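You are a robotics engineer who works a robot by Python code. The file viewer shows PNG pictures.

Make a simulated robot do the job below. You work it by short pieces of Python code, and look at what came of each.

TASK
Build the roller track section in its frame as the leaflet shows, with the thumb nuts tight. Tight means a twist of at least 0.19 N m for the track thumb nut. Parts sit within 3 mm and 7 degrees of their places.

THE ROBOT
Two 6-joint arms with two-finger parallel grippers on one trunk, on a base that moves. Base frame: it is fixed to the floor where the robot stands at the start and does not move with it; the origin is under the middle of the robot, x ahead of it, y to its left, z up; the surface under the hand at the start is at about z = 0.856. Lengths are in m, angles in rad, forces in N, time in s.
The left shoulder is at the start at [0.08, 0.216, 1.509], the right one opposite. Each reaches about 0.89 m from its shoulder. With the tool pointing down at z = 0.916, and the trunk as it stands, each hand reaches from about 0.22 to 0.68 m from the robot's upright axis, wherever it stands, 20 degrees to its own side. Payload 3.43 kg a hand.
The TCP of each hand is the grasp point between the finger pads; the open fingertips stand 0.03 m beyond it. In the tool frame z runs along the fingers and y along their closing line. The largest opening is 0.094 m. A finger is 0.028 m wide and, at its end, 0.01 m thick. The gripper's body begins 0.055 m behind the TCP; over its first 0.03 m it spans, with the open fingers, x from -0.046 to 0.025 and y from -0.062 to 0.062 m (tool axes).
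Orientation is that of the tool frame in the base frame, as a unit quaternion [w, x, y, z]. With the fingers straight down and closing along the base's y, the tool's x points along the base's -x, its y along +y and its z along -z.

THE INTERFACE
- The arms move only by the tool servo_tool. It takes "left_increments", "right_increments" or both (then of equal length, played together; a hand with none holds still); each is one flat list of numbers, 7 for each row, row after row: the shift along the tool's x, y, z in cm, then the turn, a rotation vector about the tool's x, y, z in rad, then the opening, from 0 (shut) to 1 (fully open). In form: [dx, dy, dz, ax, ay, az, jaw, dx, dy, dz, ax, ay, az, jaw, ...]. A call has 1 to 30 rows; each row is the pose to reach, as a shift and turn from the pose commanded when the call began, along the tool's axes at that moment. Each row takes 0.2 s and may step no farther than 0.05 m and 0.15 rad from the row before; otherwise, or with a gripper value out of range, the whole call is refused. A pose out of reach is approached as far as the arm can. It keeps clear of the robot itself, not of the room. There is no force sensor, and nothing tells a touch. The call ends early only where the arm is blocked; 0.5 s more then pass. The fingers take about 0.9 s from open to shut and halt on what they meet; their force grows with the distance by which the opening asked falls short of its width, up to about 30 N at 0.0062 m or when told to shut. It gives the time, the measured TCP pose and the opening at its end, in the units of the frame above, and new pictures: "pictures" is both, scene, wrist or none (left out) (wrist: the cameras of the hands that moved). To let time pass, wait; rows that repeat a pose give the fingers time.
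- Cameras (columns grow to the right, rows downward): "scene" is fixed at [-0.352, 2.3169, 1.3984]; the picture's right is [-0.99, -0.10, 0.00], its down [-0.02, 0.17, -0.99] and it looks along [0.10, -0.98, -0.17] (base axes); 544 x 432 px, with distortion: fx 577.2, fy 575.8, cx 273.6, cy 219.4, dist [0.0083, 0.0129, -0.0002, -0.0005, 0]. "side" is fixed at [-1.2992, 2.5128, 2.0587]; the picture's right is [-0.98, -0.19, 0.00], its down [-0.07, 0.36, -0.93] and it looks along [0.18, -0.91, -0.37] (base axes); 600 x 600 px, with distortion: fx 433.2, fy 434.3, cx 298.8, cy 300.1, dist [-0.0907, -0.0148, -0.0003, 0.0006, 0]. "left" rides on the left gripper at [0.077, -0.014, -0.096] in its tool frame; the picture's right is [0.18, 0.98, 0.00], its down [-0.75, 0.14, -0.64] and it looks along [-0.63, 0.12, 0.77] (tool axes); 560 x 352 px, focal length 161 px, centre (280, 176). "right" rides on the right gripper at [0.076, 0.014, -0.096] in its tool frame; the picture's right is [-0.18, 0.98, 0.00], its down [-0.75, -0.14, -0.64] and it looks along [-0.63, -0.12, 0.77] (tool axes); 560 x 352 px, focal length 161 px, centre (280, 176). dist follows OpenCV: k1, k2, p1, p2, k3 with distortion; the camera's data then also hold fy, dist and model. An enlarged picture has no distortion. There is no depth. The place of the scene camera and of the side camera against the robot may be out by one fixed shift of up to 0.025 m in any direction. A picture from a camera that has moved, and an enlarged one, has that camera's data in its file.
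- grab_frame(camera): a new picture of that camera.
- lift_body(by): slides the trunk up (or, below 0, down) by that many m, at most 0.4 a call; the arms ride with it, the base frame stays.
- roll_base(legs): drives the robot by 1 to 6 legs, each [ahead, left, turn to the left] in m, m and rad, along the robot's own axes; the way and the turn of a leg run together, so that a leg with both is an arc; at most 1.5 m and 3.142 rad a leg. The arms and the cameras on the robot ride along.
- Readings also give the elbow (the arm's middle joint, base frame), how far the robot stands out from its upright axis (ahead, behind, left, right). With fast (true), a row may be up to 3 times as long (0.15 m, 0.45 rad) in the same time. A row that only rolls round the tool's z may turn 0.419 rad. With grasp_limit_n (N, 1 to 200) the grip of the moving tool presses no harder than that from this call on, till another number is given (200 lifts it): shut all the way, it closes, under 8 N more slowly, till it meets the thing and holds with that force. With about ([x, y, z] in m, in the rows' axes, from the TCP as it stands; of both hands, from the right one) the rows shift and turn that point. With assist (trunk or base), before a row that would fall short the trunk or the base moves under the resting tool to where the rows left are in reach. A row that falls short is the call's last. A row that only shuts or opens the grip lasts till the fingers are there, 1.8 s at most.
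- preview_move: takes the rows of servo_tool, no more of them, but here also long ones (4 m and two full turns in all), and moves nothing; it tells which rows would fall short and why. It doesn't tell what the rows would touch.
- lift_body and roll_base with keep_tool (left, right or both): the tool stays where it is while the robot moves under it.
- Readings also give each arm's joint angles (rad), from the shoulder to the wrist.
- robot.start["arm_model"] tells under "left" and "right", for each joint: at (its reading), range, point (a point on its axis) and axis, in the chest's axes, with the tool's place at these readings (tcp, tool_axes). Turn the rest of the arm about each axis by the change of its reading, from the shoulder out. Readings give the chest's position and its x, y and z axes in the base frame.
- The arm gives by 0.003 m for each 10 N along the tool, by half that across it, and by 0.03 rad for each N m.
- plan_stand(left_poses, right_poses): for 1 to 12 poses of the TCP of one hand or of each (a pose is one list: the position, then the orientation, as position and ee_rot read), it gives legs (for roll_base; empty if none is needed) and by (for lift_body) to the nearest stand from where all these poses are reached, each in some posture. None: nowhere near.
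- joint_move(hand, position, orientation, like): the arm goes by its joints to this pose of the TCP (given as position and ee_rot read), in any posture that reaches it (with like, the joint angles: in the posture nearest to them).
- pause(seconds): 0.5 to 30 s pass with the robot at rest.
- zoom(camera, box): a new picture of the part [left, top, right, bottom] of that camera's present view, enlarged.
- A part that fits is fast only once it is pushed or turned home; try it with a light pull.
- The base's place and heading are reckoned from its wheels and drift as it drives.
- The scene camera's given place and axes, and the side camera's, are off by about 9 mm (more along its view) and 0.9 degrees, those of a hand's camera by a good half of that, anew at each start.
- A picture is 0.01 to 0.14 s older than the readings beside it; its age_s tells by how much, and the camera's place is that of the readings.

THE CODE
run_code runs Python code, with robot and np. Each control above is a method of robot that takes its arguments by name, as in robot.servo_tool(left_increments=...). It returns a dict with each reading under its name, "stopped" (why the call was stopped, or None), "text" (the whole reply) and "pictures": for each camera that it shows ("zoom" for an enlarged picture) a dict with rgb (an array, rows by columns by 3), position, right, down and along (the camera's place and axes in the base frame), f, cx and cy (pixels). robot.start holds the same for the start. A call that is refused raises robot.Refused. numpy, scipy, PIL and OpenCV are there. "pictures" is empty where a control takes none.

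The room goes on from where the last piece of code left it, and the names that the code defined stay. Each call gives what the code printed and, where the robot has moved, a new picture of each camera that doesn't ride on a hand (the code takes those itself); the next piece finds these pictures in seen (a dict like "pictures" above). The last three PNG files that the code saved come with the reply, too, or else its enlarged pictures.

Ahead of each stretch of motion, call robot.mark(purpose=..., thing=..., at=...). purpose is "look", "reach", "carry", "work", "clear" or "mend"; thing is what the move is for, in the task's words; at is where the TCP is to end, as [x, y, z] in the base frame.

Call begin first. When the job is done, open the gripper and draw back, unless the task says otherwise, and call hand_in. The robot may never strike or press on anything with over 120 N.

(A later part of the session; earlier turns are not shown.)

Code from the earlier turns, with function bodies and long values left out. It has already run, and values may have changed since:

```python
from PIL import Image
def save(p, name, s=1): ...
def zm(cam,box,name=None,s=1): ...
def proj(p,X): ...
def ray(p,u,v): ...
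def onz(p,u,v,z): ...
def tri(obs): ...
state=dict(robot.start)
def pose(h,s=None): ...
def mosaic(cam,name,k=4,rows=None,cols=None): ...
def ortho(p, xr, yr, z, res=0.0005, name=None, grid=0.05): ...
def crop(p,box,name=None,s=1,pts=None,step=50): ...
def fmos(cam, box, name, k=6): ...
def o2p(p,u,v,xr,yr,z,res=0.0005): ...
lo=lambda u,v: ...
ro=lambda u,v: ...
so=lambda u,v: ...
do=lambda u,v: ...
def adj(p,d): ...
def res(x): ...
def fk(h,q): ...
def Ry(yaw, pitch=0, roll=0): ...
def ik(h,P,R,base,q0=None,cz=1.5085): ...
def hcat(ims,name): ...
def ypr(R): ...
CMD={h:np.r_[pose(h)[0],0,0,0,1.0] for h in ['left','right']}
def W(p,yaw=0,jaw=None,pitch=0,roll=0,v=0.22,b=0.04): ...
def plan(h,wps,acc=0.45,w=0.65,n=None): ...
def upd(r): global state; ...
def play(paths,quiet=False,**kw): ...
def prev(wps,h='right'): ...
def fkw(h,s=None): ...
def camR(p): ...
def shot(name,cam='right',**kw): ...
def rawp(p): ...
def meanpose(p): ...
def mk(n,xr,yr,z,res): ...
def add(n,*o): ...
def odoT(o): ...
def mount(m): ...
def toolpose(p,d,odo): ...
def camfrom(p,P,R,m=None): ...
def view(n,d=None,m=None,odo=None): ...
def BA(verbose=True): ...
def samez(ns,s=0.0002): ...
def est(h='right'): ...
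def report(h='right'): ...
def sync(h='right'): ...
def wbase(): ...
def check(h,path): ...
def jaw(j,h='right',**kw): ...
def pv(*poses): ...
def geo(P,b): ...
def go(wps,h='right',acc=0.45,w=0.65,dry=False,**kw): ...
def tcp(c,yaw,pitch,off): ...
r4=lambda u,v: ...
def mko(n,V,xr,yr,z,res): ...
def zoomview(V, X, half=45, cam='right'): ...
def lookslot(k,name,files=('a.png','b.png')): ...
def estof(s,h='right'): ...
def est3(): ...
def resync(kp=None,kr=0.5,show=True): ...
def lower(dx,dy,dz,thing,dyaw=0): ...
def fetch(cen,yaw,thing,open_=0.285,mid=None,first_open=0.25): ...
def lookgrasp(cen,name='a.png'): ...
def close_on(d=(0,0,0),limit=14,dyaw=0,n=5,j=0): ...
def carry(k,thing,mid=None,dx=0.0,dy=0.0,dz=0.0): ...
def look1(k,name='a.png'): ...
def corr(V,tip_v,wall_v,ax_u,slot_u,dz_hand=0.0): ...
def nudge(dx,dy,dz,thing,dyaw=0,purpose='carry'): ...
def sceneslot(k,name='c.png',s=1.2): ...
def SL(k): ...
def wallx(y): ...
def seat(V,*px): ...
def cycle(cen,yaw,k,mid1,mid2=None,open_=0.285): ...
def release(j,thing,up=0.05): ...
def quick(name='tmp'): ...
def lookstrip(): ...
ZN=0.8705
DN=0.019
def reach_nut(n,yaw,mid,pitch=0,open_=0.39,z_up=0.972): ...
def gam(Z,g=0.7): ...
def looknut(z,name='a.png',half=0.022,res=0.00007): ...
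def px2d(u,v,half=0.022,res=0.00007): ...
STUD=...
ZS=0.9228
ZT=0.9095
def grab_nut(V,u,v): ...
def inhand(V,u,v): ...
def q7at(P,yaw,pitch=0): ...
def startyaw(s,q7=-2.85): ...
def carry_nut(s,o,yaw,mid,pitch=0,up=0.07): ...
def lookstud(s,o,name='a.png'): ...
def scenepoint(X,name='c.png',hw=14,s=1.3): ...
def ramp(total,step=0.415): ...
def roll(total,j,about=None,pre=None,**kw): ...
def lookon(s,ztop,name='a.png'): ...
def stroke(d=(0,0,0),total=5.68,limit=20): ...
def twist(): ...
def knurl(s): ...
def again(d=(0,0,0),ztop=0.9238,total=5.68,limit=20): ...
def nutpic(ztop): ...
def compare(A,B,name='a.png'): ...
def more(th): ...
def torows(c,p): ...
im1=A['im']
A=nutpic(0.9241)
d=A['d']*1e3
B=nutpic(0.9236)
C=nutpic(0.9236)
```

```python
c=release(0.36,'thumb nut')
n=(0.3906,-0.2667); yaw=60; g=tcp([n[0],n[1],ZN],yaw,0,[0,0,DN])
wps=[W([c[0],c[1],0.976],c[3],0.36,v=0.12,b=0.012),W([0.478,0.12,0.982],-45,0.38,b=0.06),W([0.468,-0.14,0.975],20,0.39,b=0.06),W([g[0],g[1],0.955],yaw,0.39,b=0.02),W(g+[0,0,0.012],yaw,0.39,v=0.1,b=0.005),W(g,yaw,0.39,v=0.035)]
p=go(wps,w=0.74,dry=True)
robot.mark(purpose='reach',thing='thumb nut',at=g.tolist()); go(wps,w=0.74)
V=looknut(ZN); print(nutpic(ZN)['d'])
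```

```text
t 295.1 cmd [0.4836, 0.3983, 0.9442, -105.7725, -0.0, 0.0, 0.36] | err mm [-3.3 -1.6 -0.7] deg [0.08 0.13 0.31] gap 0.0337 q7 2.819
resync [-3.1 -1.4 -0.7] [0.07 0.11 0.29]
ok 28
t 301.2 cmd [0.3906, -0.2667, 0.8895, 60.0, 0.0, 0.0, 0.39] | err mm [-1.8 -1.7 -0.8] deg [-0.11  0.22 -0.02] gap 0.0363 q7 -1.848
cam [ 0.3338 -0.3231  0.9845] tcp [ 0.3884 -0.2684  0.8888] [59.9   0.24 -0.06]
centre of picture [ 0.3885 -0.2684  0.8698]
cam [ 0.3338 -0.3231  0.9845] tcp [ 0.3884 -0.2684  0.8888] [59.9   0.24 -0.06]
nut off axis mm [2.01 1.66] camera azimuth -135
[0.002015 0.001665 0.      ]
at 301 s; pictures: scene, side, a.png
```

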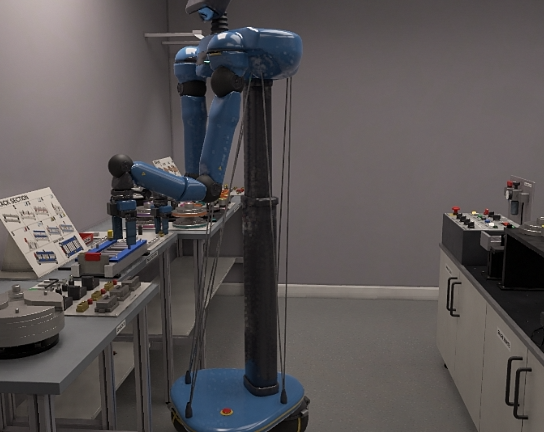

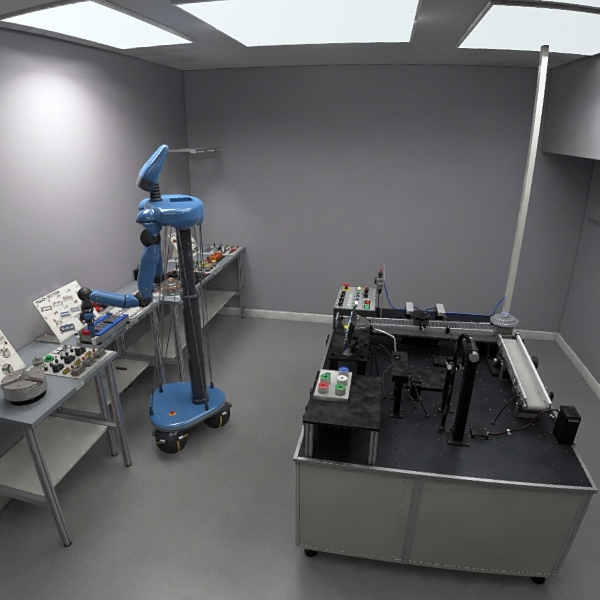

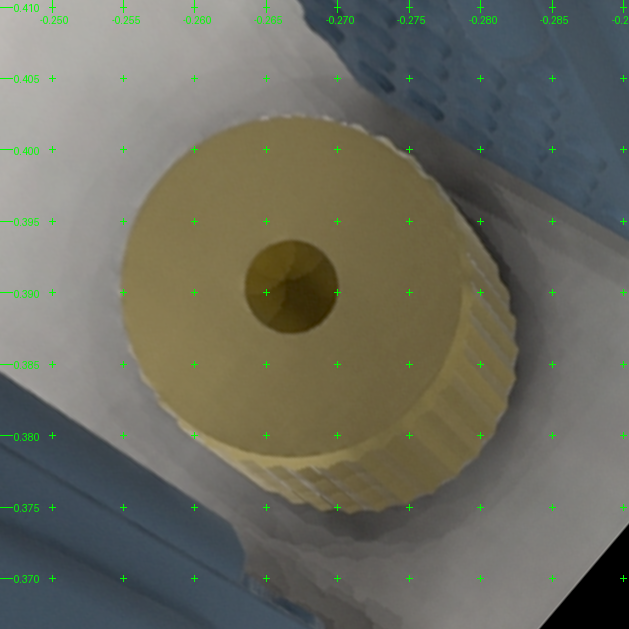

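```python
V=grab_nut(V,291,286.5)
A=nutpic(ZN); d=A['d']
P,R=A['V']['TP']; C=P+R@[0,0,P[2]-ZN]; o=R.T@(np.array([C[0]+d[0],C[1]+d[1],ZN])-P); print('o',np.round(o*1e3,2))
s=STUD['NL']; y=startyaw(s); print(y)
c=CMD['right'].copy(); h=tcp([s[0],s[1],ZS+0.0145+0.006],y,0,o)
wps=[W(c[:3]+[0,0,0.06],c[3],0,c[4],v=0.15,b=0.025),W([0.462,-0.15,0.975],92,0,b=0.06),W([0.445,0.08,0.985],148,0,b=0.08),W(h+[0,0,0.02],y,0,0,b=0.012),W(h,y,0,0,v=0.03)]
p=go(wps,w=0.74,dry=True)
```

```text
t 302.4 cmd [0.3901, -0.267, 0.8894, 59.949, 0.1148, -0.0265, 0.0] | err mm [ 1.3 -0.1  0.2] deg [-0.05  0.05  0.02] gap 0.0237 q7 -1.84
cam [ 0.3365 -0.3218  0.9855] tcp [ 0.391  -0.2672  0.8898] [59.91  0.16 -0.06]
centre of picture [ 0.3911 -0.2671  0.8708]
cam [ 0.3365 -0.3218  0.9855] tcp [ 0.391  -0.2672  0.8898] [59.91  0.16 -0.06]
nut off axis mm [0.34 0.34] camera azimuth -135
o [-0.46 -0.12 19.26]
230.80674537740722
ok 27
at 302 s; pictures: scene, side, b.png
```

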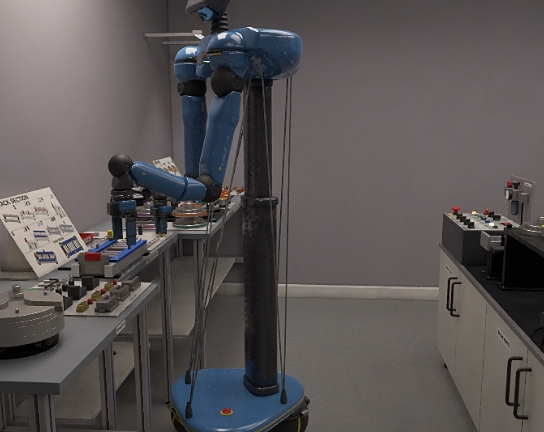

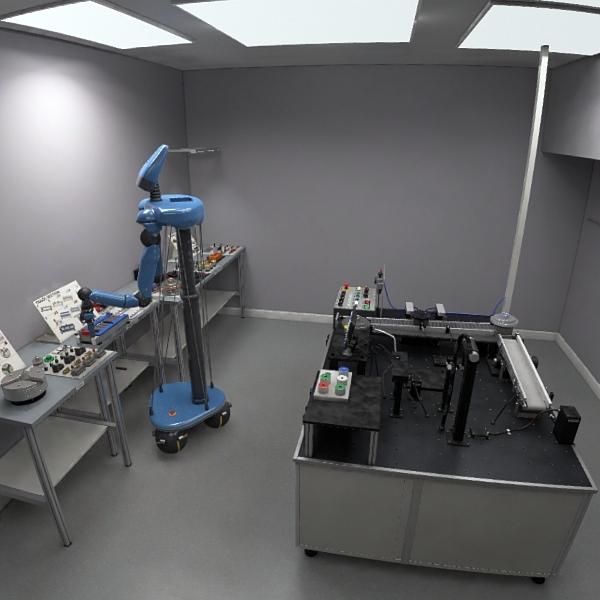

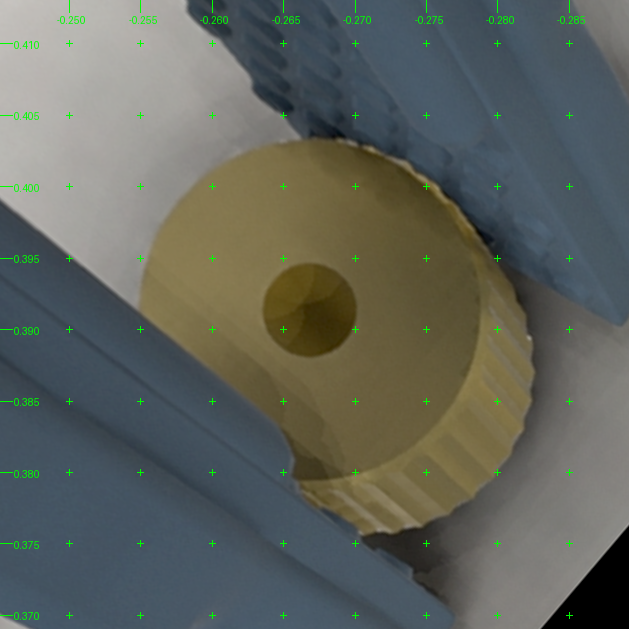

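```python
robot.mark(purpose='carry',thing='thumb nut',at=h.tolist()); go(wps,w=0.74)
V=lookstud(s,o)
```

```text
t 308.1 cmd [0.3598, 0.3958, 0.9626, 230.8067, 0.0, 0.0, 0.0] | err mm [ 0.6  0.4 -0.6] deg [-0.18  0.23 -0.03] gap 0.0236 q7 -2.848
cam [0.4233 0.4411 1.0577] tcp [0.3607 0.3959 0.9621] [-1.2937e+02  2.6000e-01 -1.0000e-02]
nut top [0.3602 0.3955 0.9428]
at 308 s; pictures: scene, side, a.png
```

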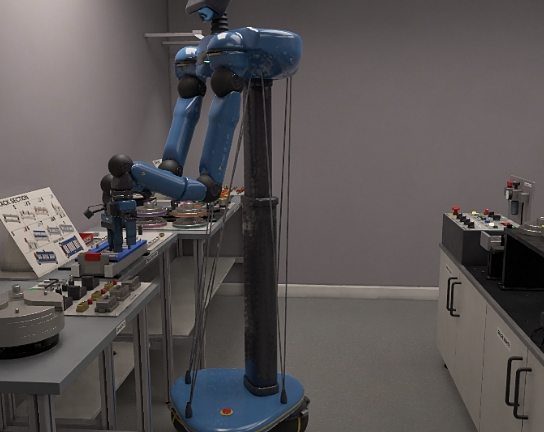

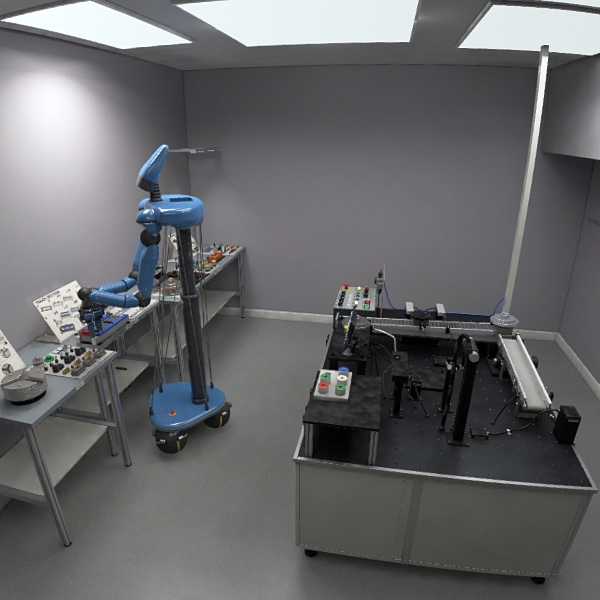

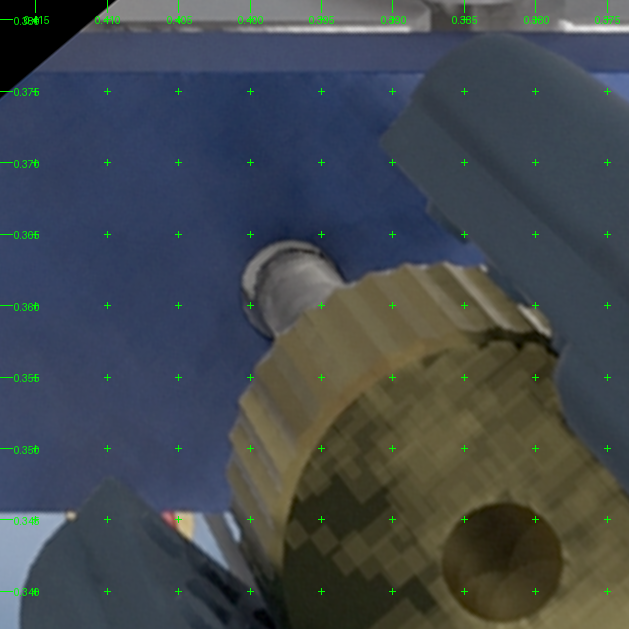

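```python
s=(0.3610,0.3966); STUD['NL']=s
c=CMD['right'].copy(); e=c[:3]+[0.0010,0.0011,-0.009]
robot.mark(purpose='carry',thing='thumb nut',at=(e+[0,0,-0.008]).tolist())
go([W(c[:3]+[0.0010,0.0011,-0.003],c[3],0,v=0.015,b=0.001),W(e,c[3],0,v=0.015)])
P,R=est3(); print(P,P[2]-e[2])
if P[2]-e[2]<0.0006:
    nudge(0,0,-8.2,'thumb nut')
A=nutpic(0.9278); Image.fromarray(A['im']).save('a.png')
```

```text
t 309.1 cmd [0.3608, 0.3969, 0.9536, 230.8067, 0.0, 0.0, 0.0] | err mm [2.1 0.4 2.9] deg [-0.18  0.02 -0.04] gap 0.0236 q7 -2.852
[0.36302002 0.39725343 0.95636734] 0.002809468519969993
cam [0.4255 0.4422 1.0523] tcp [0.363  0.3973 0.9564] [-1.2937e+02  6.0000e-02 -4.0000e-02]
nut off axis mm [1.53 3.  ] camera azimuth 35
at 309 s; pictures: scene, side, a.png
```

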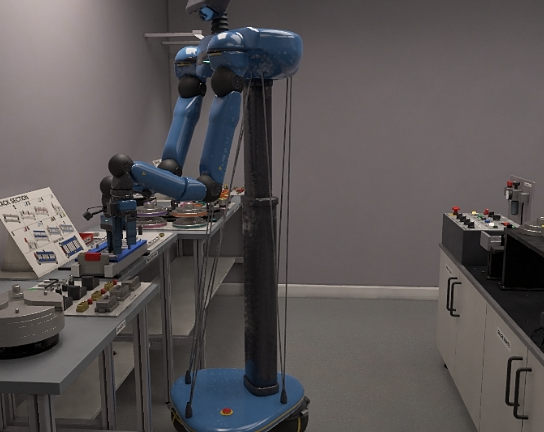

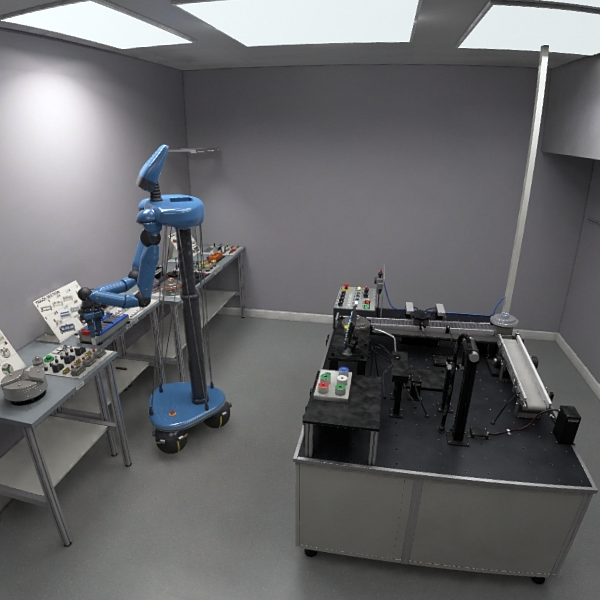

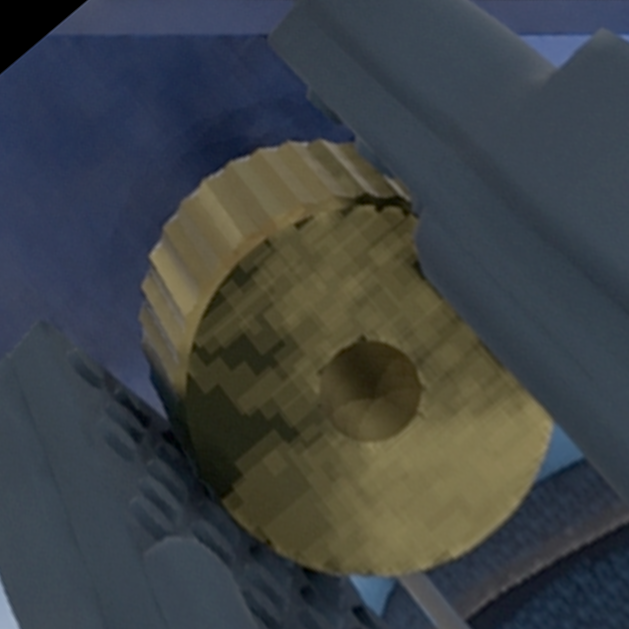

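```python
V=lookstud(s,o)
shot('nl1'); V2=view('nl1'); ortho(gam(V2),[0.32,0.40],[0.36,0.44],ZT,name='b.png',res=0.00012,grid=0.005)
p=scenepoint([s[0],s[1],0.925],'c.png')
```

```text
cam [0.4255 0.4422 1.0523] tcp [0.363  0.3973 0.9564] [-1.2937e+02  6.0000e-02 -4.0000e-02]
nut top [0.3626 0.397  0.9371]
at 309 s; pictures: a.png, b.png, c.png
```

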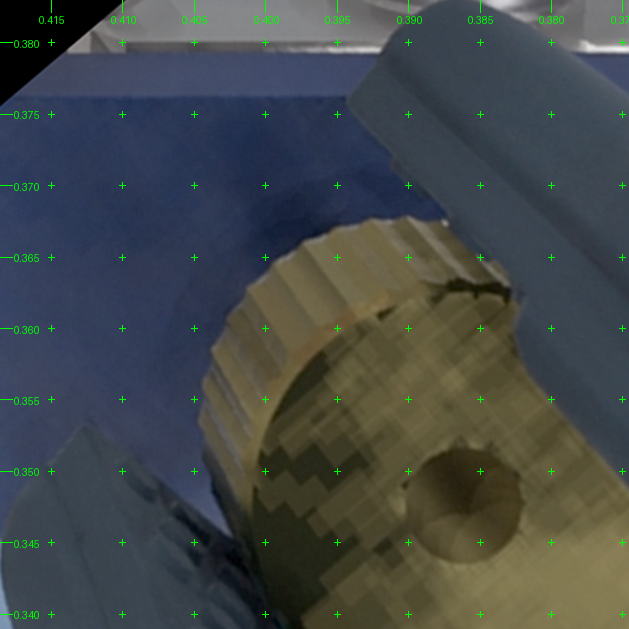

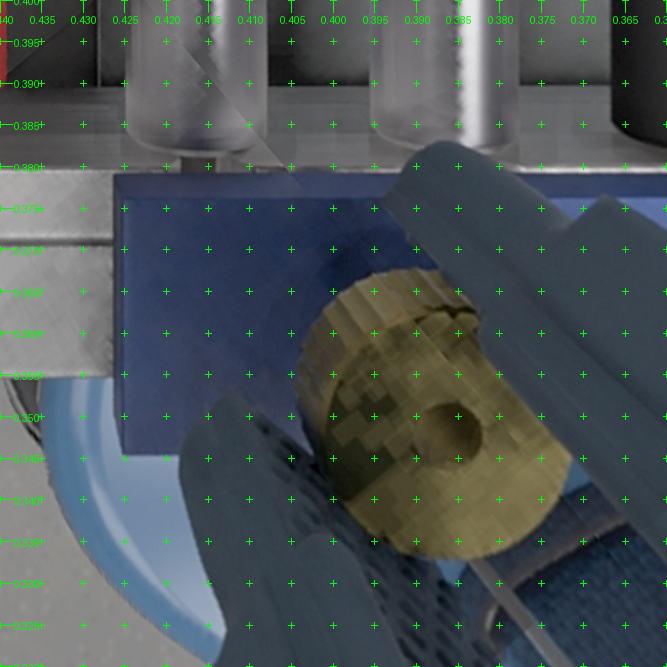

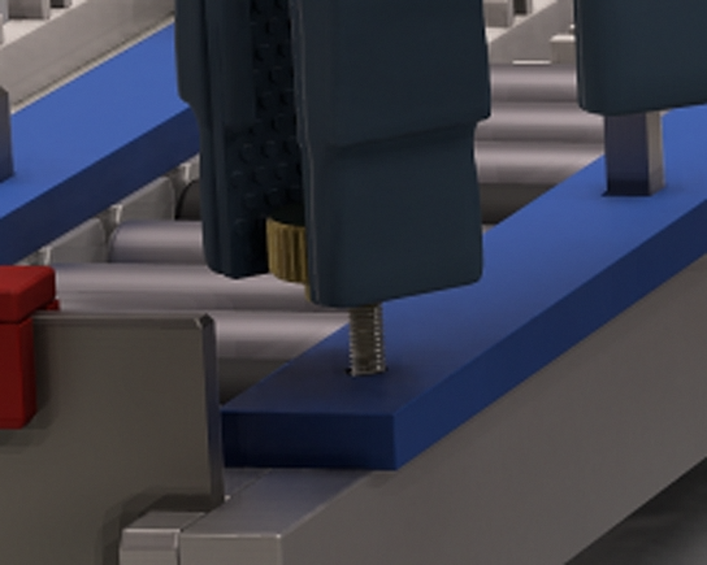

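```python
nudge(-1.9,-0.4,1.0,'thumb nut',purpose='mend')
V=lookstud(s,o)
```

```text
t 309.9 cmd [0.3589, 0.3965, 0.9546, 230.8067, 0.0, 0.0, 0.0] | err mm [2.4 2.1 2.8] deg [-0.18 -0.06  0.02] gap 0.0236 q7 -2.848
cam [0.424  0.4427 1.0534] tcp [0.3616 0.3978 0.9574] [-1.2938e+02 -1.0000e-02  1.0000e-02]
nut top [0.3613 0.3975 0.9382]
at 310 s; pictures: scene, side, a.png
```

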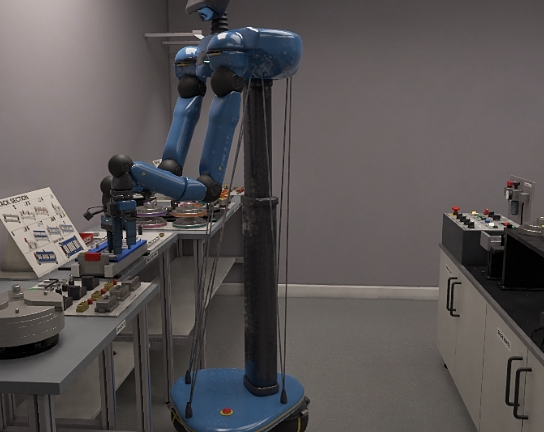

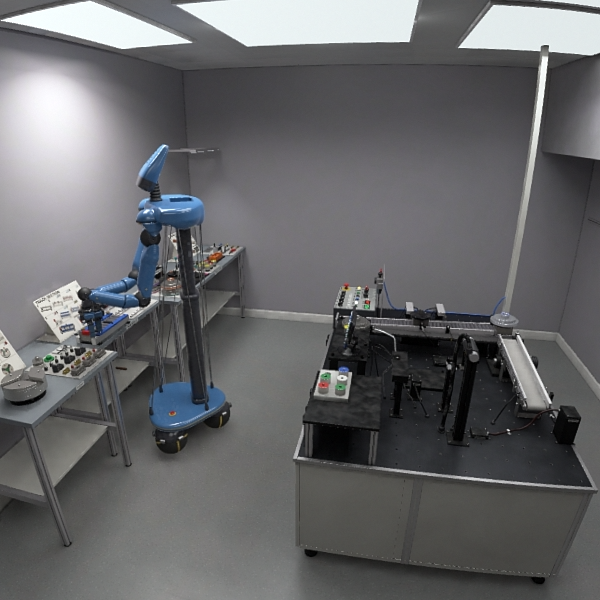

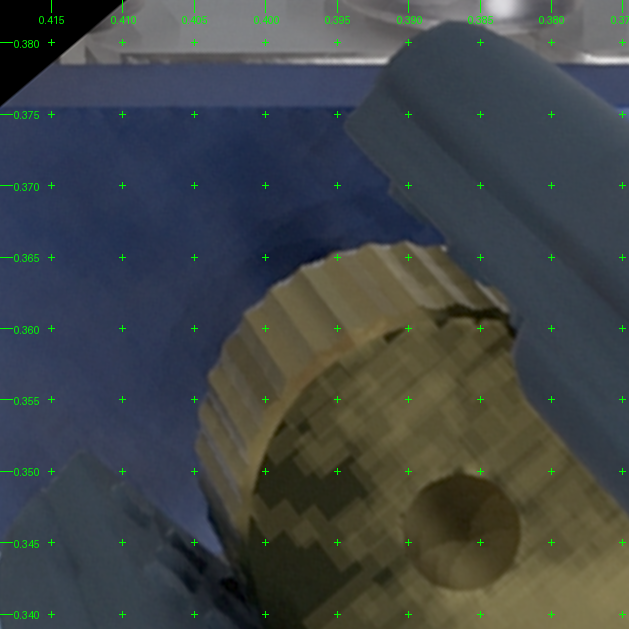

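```python
shot('nl2'); V2=view('nl2'); print(V2['TP'][0], V2['TP'][0]+V2['TP'][1]@o)
a=ortho(gam(V2),[0.34,0.385],[0.385,0.43],ZT,res=0.00007,grid=0.005,name='a.png')
V1=view('fl1'); print(V1['TP'][0])
b=ortho(gam(V1),[0.46,0.505],[0.385,0.43],ZT,res=0.00007,grid=0.005,name='b.png')
b=ortho(gam(V1),[0.46,0.505],[0.385,0.43],0.928,res=0.00007,grid=0.005,name='c.png')
```

```text
[0.36163037 0.39776623 0.95743948] [0.361251   0.39748999 0.9381815 ]
[0.48273748 0.39743274 0.94691094]
at 310 s; pictures: a.png, b.png, c.png
```

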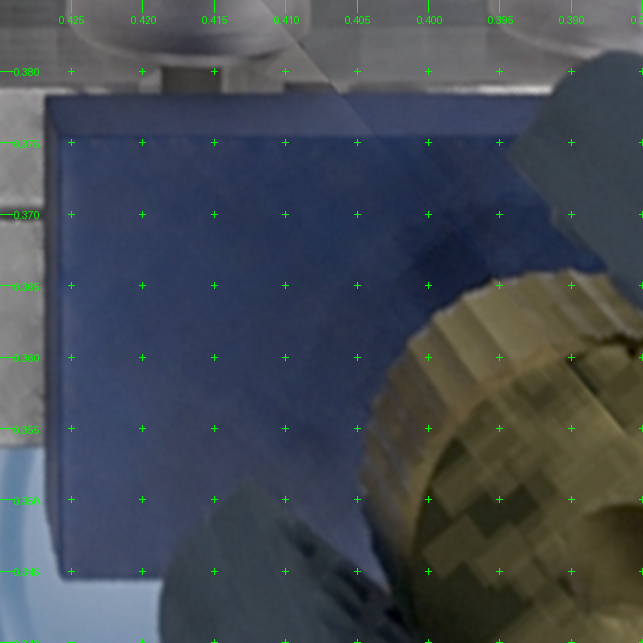

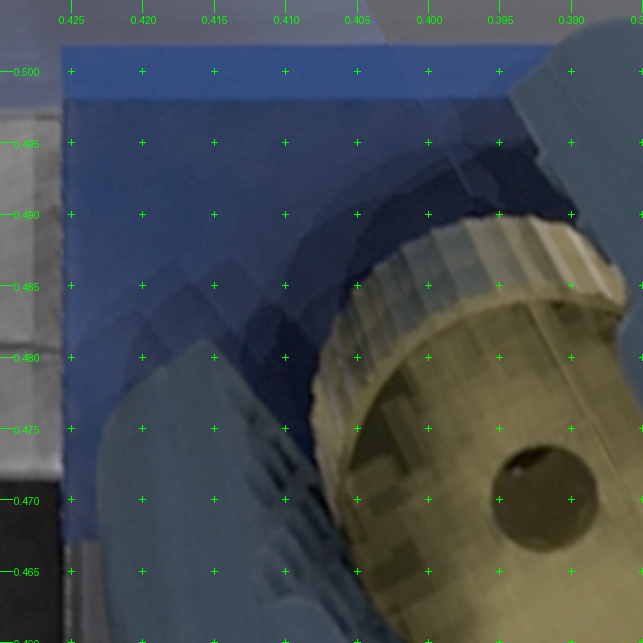

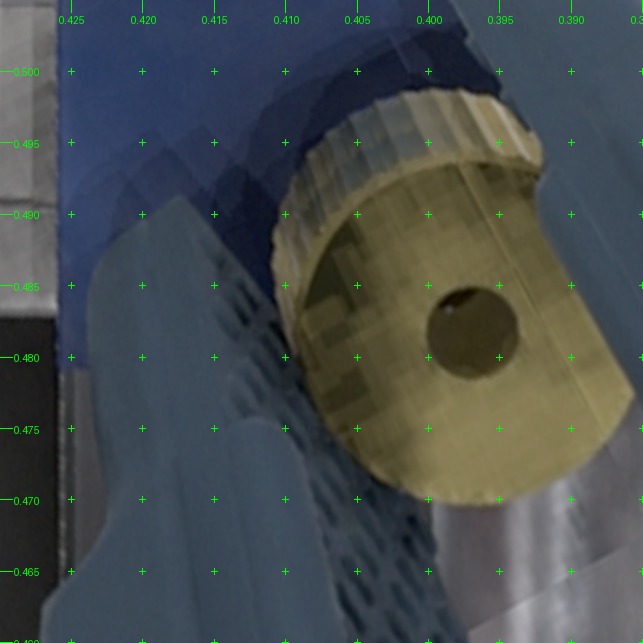

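```python
c=CMD['right'].copy(); e=c[:3]+[-0.0012,-0.0014,-0.0042]
robot.mark(purpose='carry',thing='thumb nut',at=(e+[0,0,-0.008]).tolist())
go([W(c[:3]+[-0.0012,-0.0014,0],c[3],0,v=0.01,b=0.0005),W(e,c[3],0,v=0.012)])
shot('nl3'); V2=view('nl3'); print(V2['TP'][0], V2['TP'][0]+V2['TP'][1]@o)
a=ortho(gam(V2),[0.34,0.385],[0.385,0.43],ZT,res=0.00007,grid=0.005,name='a.png')
```

```text
t 310.8 cmd [0.3577, 0.3951, 0.9504, 230.8067, 0.0, 0.0, 0.0] | err mm [2.  0.8 0.8] deg [-0.12 -0.02  0.04] gap 0.0236 q7 -2.847
[0.35987679 0.39561704 0.95107689] [0.35949645 0.39532236 0.9318192 ]
at 311 s; pictures: scene, side, a.png
```

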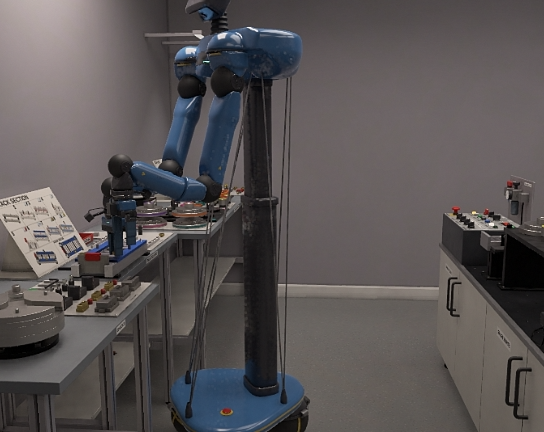

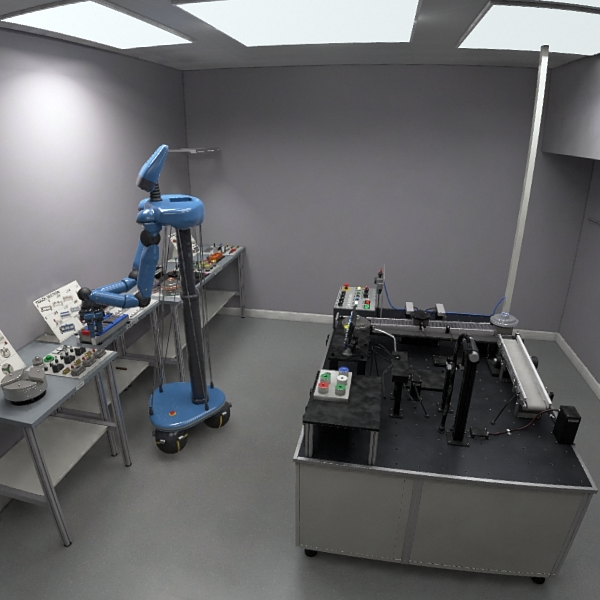

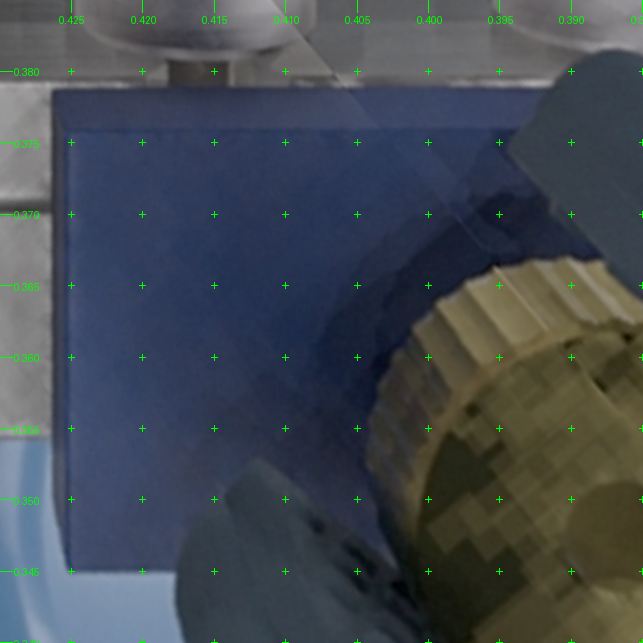

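```python
nudge(0.3,0,-6.0,'thumb nut')
P,R=est3(); print('nut top',P+R@o)
assert P[2]<0.9485
robot.mark(purpose='work',thing='thumb nut',at=CMD['right'][:3].tolist())
roll(5.72,0,about=o); print('twist',twist())
roll(-5.72,0.335,pre=0.335)
A=nutpic(0.9268); Image.fromarray(A['im']).save('a.png')
```

```text
t 311.6 cmd [0.358, 0.3951, 0.9444, 230.8067, 0.0, 0.0, 0.0] | err mm [1.9 0.8 3. ] deg [-0.16 -0.08  0.02] gap 0.0236 q7 -2.847
nut top [0.35907395 0.39562796 0.92817805]
t 315.0 cmd [0.3578, 0.3952, 0.9444, -96.9251, -0.0, 0.0, 0.0] | err mm [1.3 1.6 1.5] deg [ 0.31 -0.1   0.14] gap 0.0236 q7 2.866
   q7 moved 5.713 of 5.720
twist 0.3015679111543932
t 319.0 cmd [0.3578, 0.3952, 0.9444, 230.8067, -0.0, 0.0, 0.335] | err mm [ 1.4 -0.5 -2.2] deg [0.3  0.03 0.19] gap 0.0318 q7 -2.854
   q7 moved -5.720 of -5.720
cam [0.4214 0.4403 1.0385] tcp [0.3597 0.3945 0.9425] [-1.2888e+02  6.0000e-02  2.2000e-01]
nut off axis mm [-0.08  1.81] camera azimuth 35
at 319 s; pictures: scene, side, a.png
```

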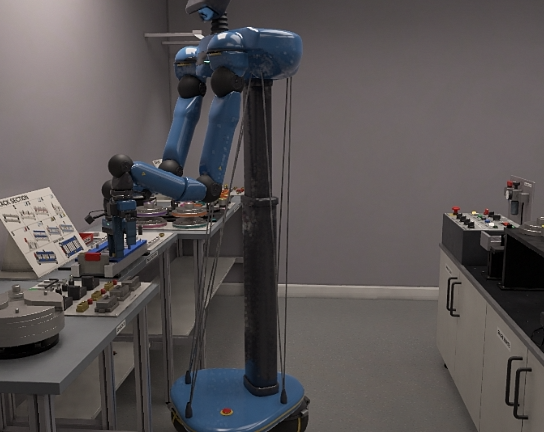

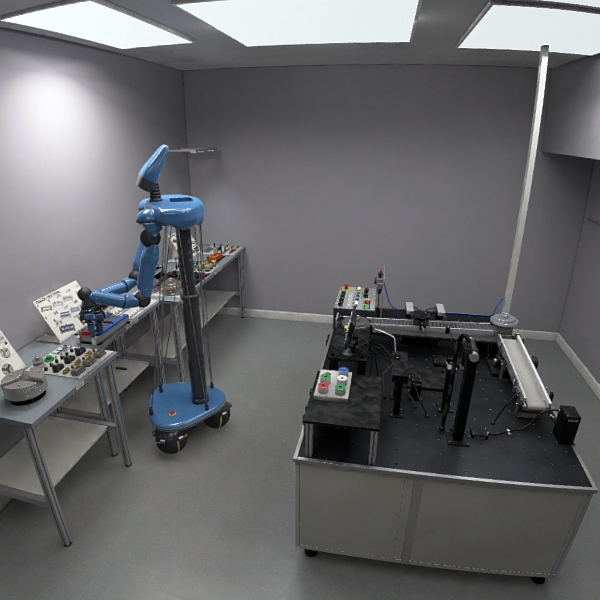

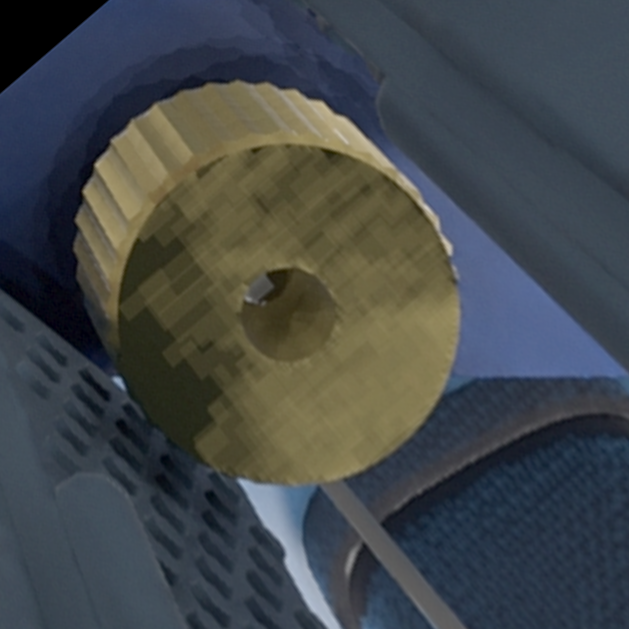

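```python
ims=[]
stroke((0,1.3,1.2),5.72,20); print('twist',twist())
for zt in (0.9259,0.925):
    robot.mark(purpose='work',thing='thumb nut',at=CMD['right'][:3].tolist())
    roll(-5.72,0.335,pre=0.335)
    A=nutpic(zt); ims.append(Image.fromarray(A['im'])); d=A['d']*1e3; z=A['V']['TP'][0][2]
    dz=0 if 0.9428<z<0.946 else (0.944-z)*1e3
    assert np.hypot(d[0],d[1])<3
    stroke((d[0]*0.7,d[1]*0.7,dz) if (np.hypot(d[0],d[1])>1.0 or dz) else (0,0,0),5.72,20); print('twist',twist())
hcat(ims,'a.png')
```

```text
t 323.3 cmd [0.3578, 0.3965, 0.9456, -96.9251, -0.0, 0.0, 0.0] | err mm [ 2.3 -1.3 -2.8] deg [ 0.03  0.34 -0.19] gap 0.0235 q7 2.869
   q7 moved 5.723 of 5.720
twist 0.0390621585763995
t 327.2 cmd [0.3578, 0.3965, 0.9456, 230.8067, -0.0, 0.0, 0.335] | err mm [2.6 0.2 0.7] deg [0.03 0.22 0.17] gap 0.0316 q7 -2.848
   q7 moved -5.717 of -5.720
cam [0.4223 0.4421 1.0419] tcp [0.36   0.3965 0.9462] [-129.18    0.26    0.15]
nut off axis mm [-0.5  -0.64] camera azimuth 36
t 331.7 cmd [0.3574, 0.3961, 0.9434, -96.9251, -0.0, 0.0, 0.0] | err mm [ 1.9 -0.  -0.9] deg [-0.22 -0.08 -0.13] gap 0.0237 q7 2.875
   q7 moved 5.723 of 5.720
twist -0.26655492464772124
t 335.7 cmd [0.3574, 0.3961, 0.9434, 230.8067, -0.0, 0.0, 0.335] | err mm [ 1.7  0.2 -2.4] deg [-0.07  0.22  0.26] gap 0.032 q7 -2.845
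   q7 moved -5.720 of -5.720
cam [0.4212 0.4416 1.0374] tcp [0.3591 0.396  0.9416] [-129.27    0.22    0.29]
nut off axis mm [ 1.24 -0.22] camera azimuth 37
t 339.8 cmd [0.3583, 0.3959, 0.9458, -96.9251, -0.0, 0.0, 0.0] | err mm [ 1.7 -0.5 -2.3] deg [-0.03  0.07 -0.04] gap 0.0243 q7 2.871
   q7 moved 5.716 of 5.720
twist -0.038437240485109214
at 340 s; pictures: scene, side, a.png
```

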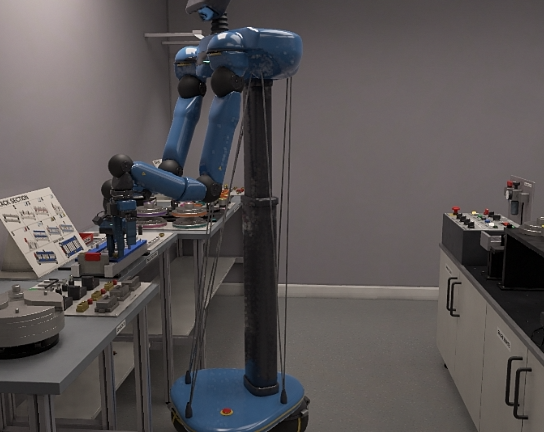

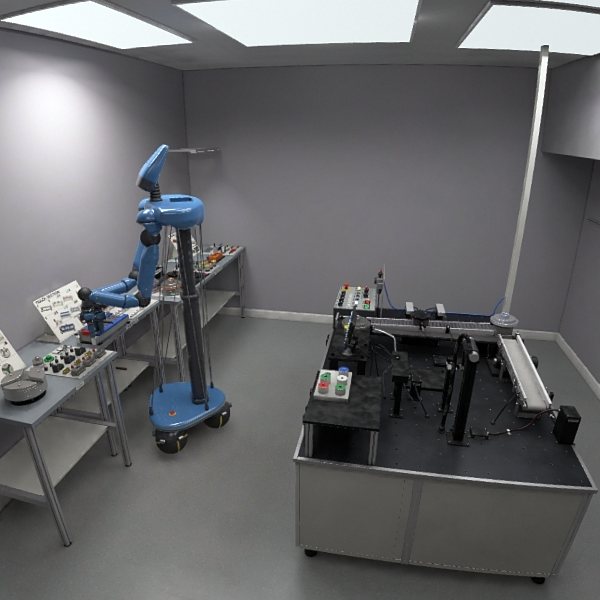

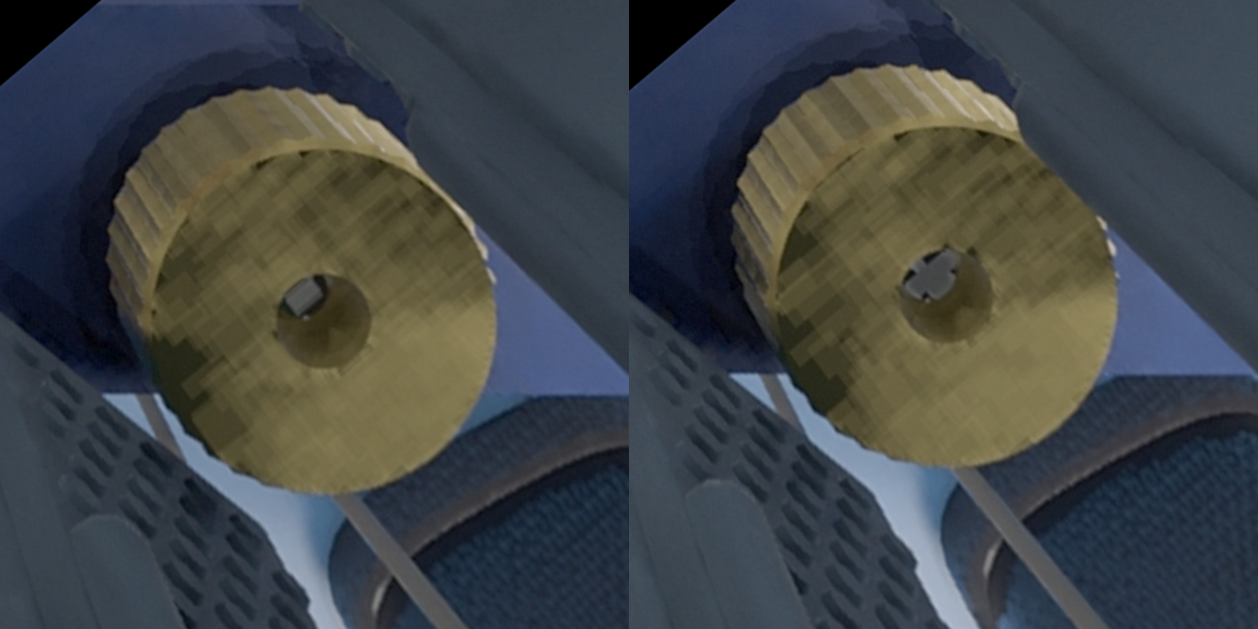

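```python
robot.mark(purpose='work',thing='thumb nut',at=CMD['right'][:3].tolist())
roll(-5.72,0.335,pre=0.335)
A=nutpic(0.9241); d=A['d']*1e3; z=A['V']['TP'][0][2]; print('twist free',twist())
dz=0 if 0.9422<z<0.9465 else (0.944-z)*700
stroke((d[0]*0.7,d[1]*0.7,dz) if (np.hypot(d[0],d[1])>1.0 or dz) else (0,0,0),5.58,200); print('twist',twist())
B=nutpic(0.9236); hcat([Image.fromarray(A['im']),Image.fromarray(B['im'])],'a.png')
```

```text
t 343.8 cmd [0.3583, 0.3959, 0.9458, 230.8067, -0.0, 0.0, 0.335] | err mm [ 2.   0.5 -2. ] deg [-0.06  0.3   0.04] gap 0.0317 q7 -2.85
   q7 moved -5.721 of -5.720
cam [0.423  0.4415 1.0394] tcp [0.3604 0.396  0.9438] [-1.2924e+02  3.3000e-01  1.0000e-02]
nut off axis mm [-0.5  -0.15] camera azimuth 36
twist free -0.05549400170741592
t 347.8 cmd [0.3583, 0.3959, 0.9458, -88.9037, -0.0, 0.0, 0.0] | err mm [ 2.2  0.1 -1.5] deg [-0.04 -0.01 -0.25] gap 0.0233 q7 2.728
   q7 moved 5.578 of 5.580
twist -0.014114152972695138
cam [0.379  0.4704 1.0402] tcp [0.3603 0.3958 0.9443] [-8.891e+01  1.000e-02 -2.500e-01]
nut off axis mm [-0.15 -0.01] camera azimuth 76
at 348 s; pictures: scene, side, a.png
```

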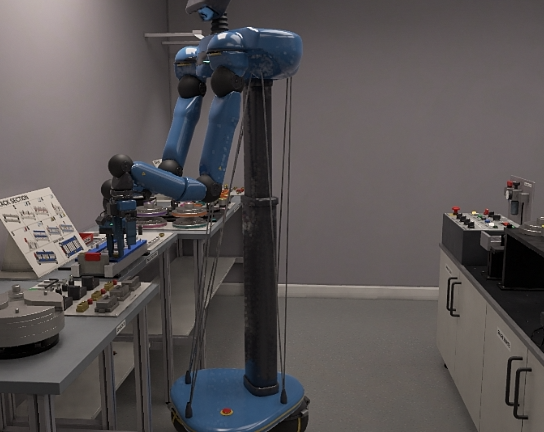

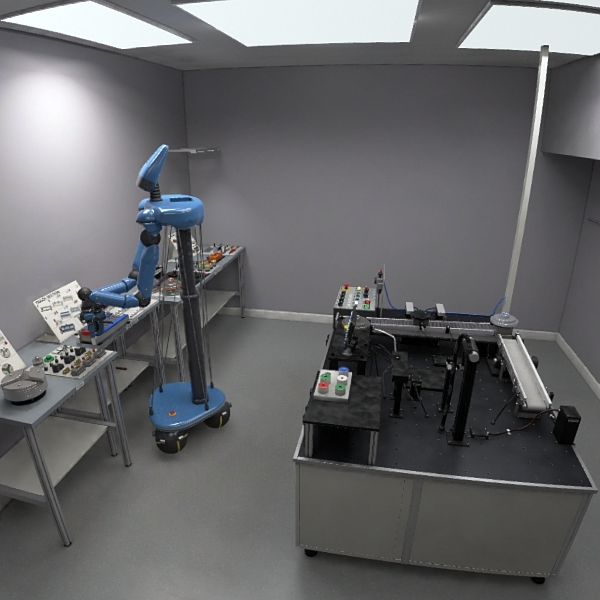

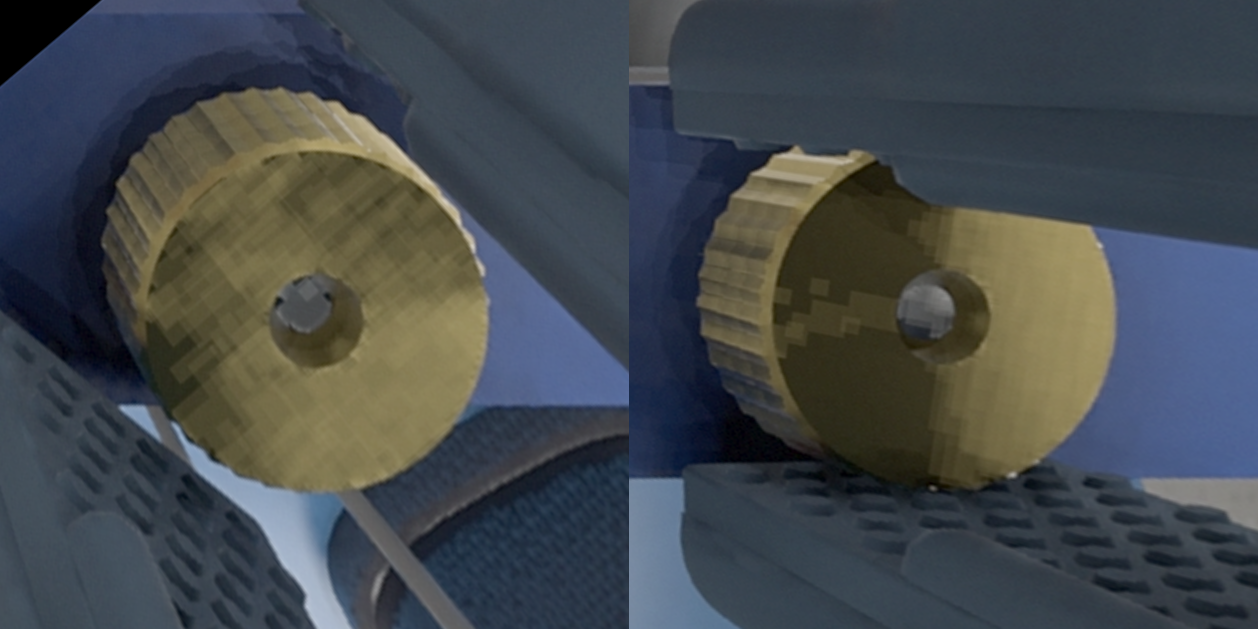

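```python
more(0.0925); print('twist',twist()); C=nutpic(0.9236); compare(B,C); p=scenepoint([s[0],s[1],0.92],'c.png')
```

```text
t 348.6 cmd [0.3583, 0.3959, 0.9458, -94.2036, -0.0, 0.0, 0.0] | err mm [ 2.1  0.7 -1.4] deg [ 0.5   0.03 -0.1 ] gap 0.0234 q7 2.815
twist 0.495299875106582
cam [0.385  0.4696 1.0402] tcp [0.3604 0.3966 0.9443] [-9.371e+01  6.000e-02 -1.000e-01]
nut off axis mm [-0.01 -0.85] camera azimuth 72
at 349 s; pictures: scene, side, a.png, c.png
```

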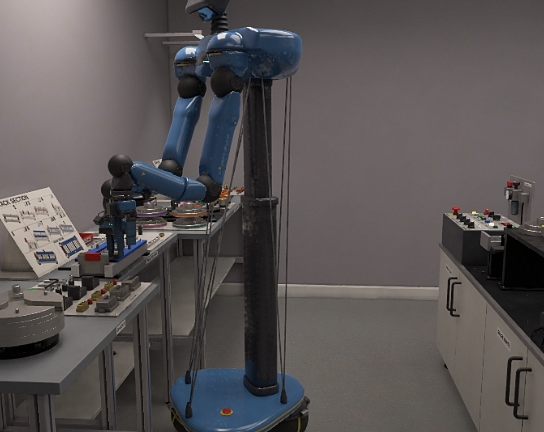

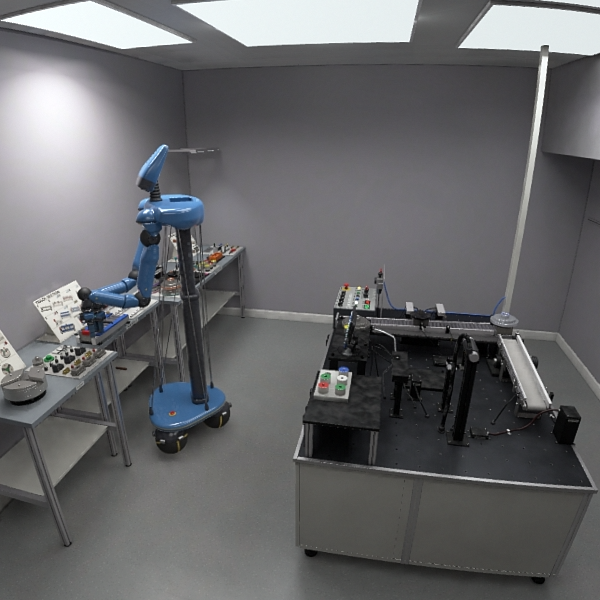

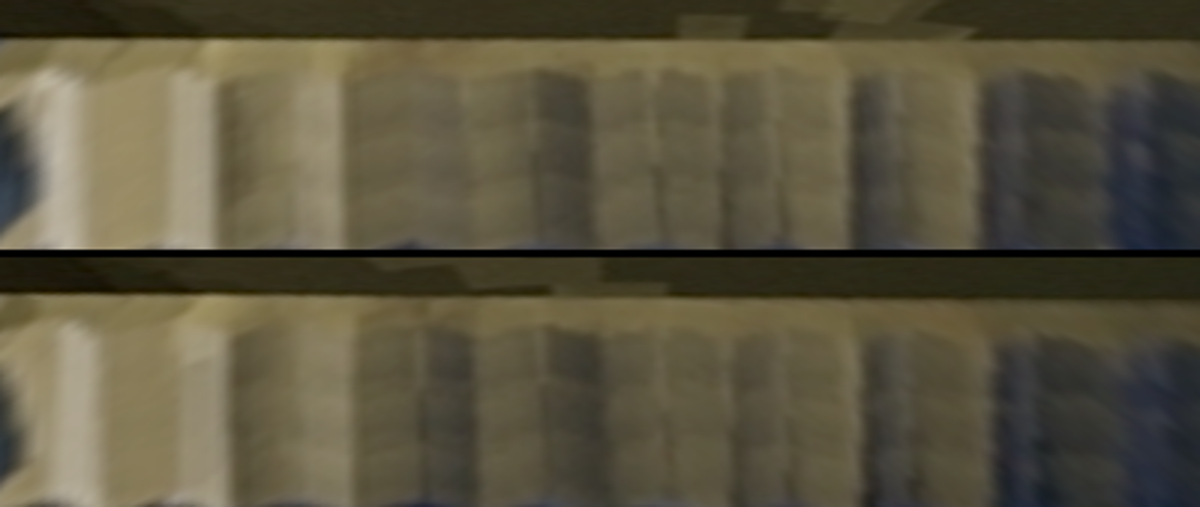

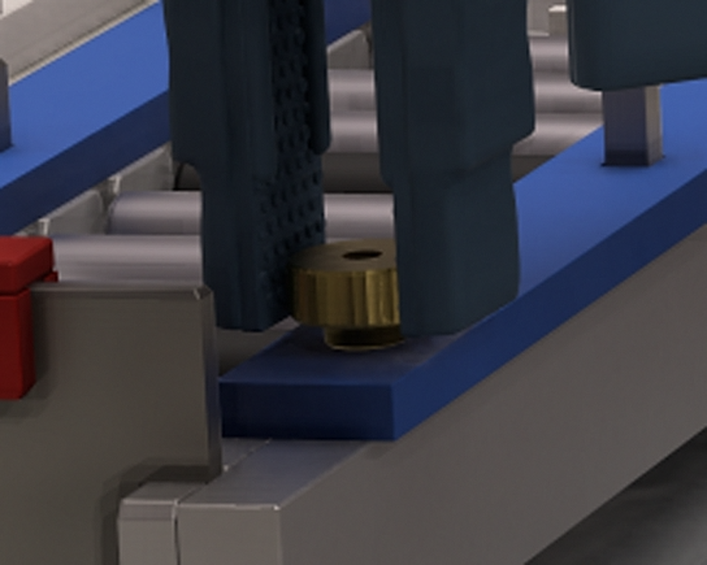

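```python
c=CMD['right'].copy(); n=(0.3745,-0.218)
print({k:v for k,v in state.items() if 'chest' in k or 'trunk' in k or 'body' in k})
def trial(yaw,pitch,roll=0):
    g=tcp([n[0],n[1],ZN],yaw,pitch,[0,0,DN])
    wps=[W([c[0],c[1],0.976],c[3],0.36,v=0.12,b=0.012),W([0.43,0.10,0.982],c[3]+(yaw-c[3])*0.45,0.38,b=0.08),W([0.45,-0.12,0.972],c[3]+(yaw-c[3])*0.85,0.39,pitch*0.8,b=0.06),W(g-Ry(yaw,pitch)[:,2]*0.06,yaw,0.39,pitch,b=0.02),W(g-Ry(yaw,pitch)[:,2]*0.012,yaw,0.39,pitch,v=0.1,b=0.005),W(g,yaw,0.39,pitch,v=0.035)]
    import io,contextlib
    try:
        with contextlib.redirect_stdout(io.StringIO()): p=go(wps,w=0.74,dry=True)
        print(yaw,pitch,'ok',len(p))
    except Exception as e: print(yaw,pitch,str(e)[:330])
    return wps,g
for yp in [(-20,0),(-20,-3),(-20,-5),(-20,-7),(-20,-9),(-40,-5),(-40,-7)]: trial(*yp)
```

```text
{'trunk travel left (down, up)': [-0.84, 0.0], 'chest position': [0.0022, 0.1021, 1.5082], 'chest axes': [[0.8685, 0.4956, -0.0007], [-0.4956, 0.8685, 0.0], [0.0006, 0.0004, 1.0]]}
-20 0 right hand would fall short: row 16, 17, 18, 19, 20, 21, 22, 23 (row 16: the arm would meet the robot's body; short by 0.006 m and 0.017 rad; the last pose is in reach with the trunk moved by -0.15 m; with assist the robot looks for a place from which the rows are in reach)
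-20 -3 ok 23
-20 -5 ok 23
-20 -7 ok 23
-20 -9 ok 23
-40 -5 ok 23
-40 -7 ok 23
at 349 s; pictures: scene, side
```

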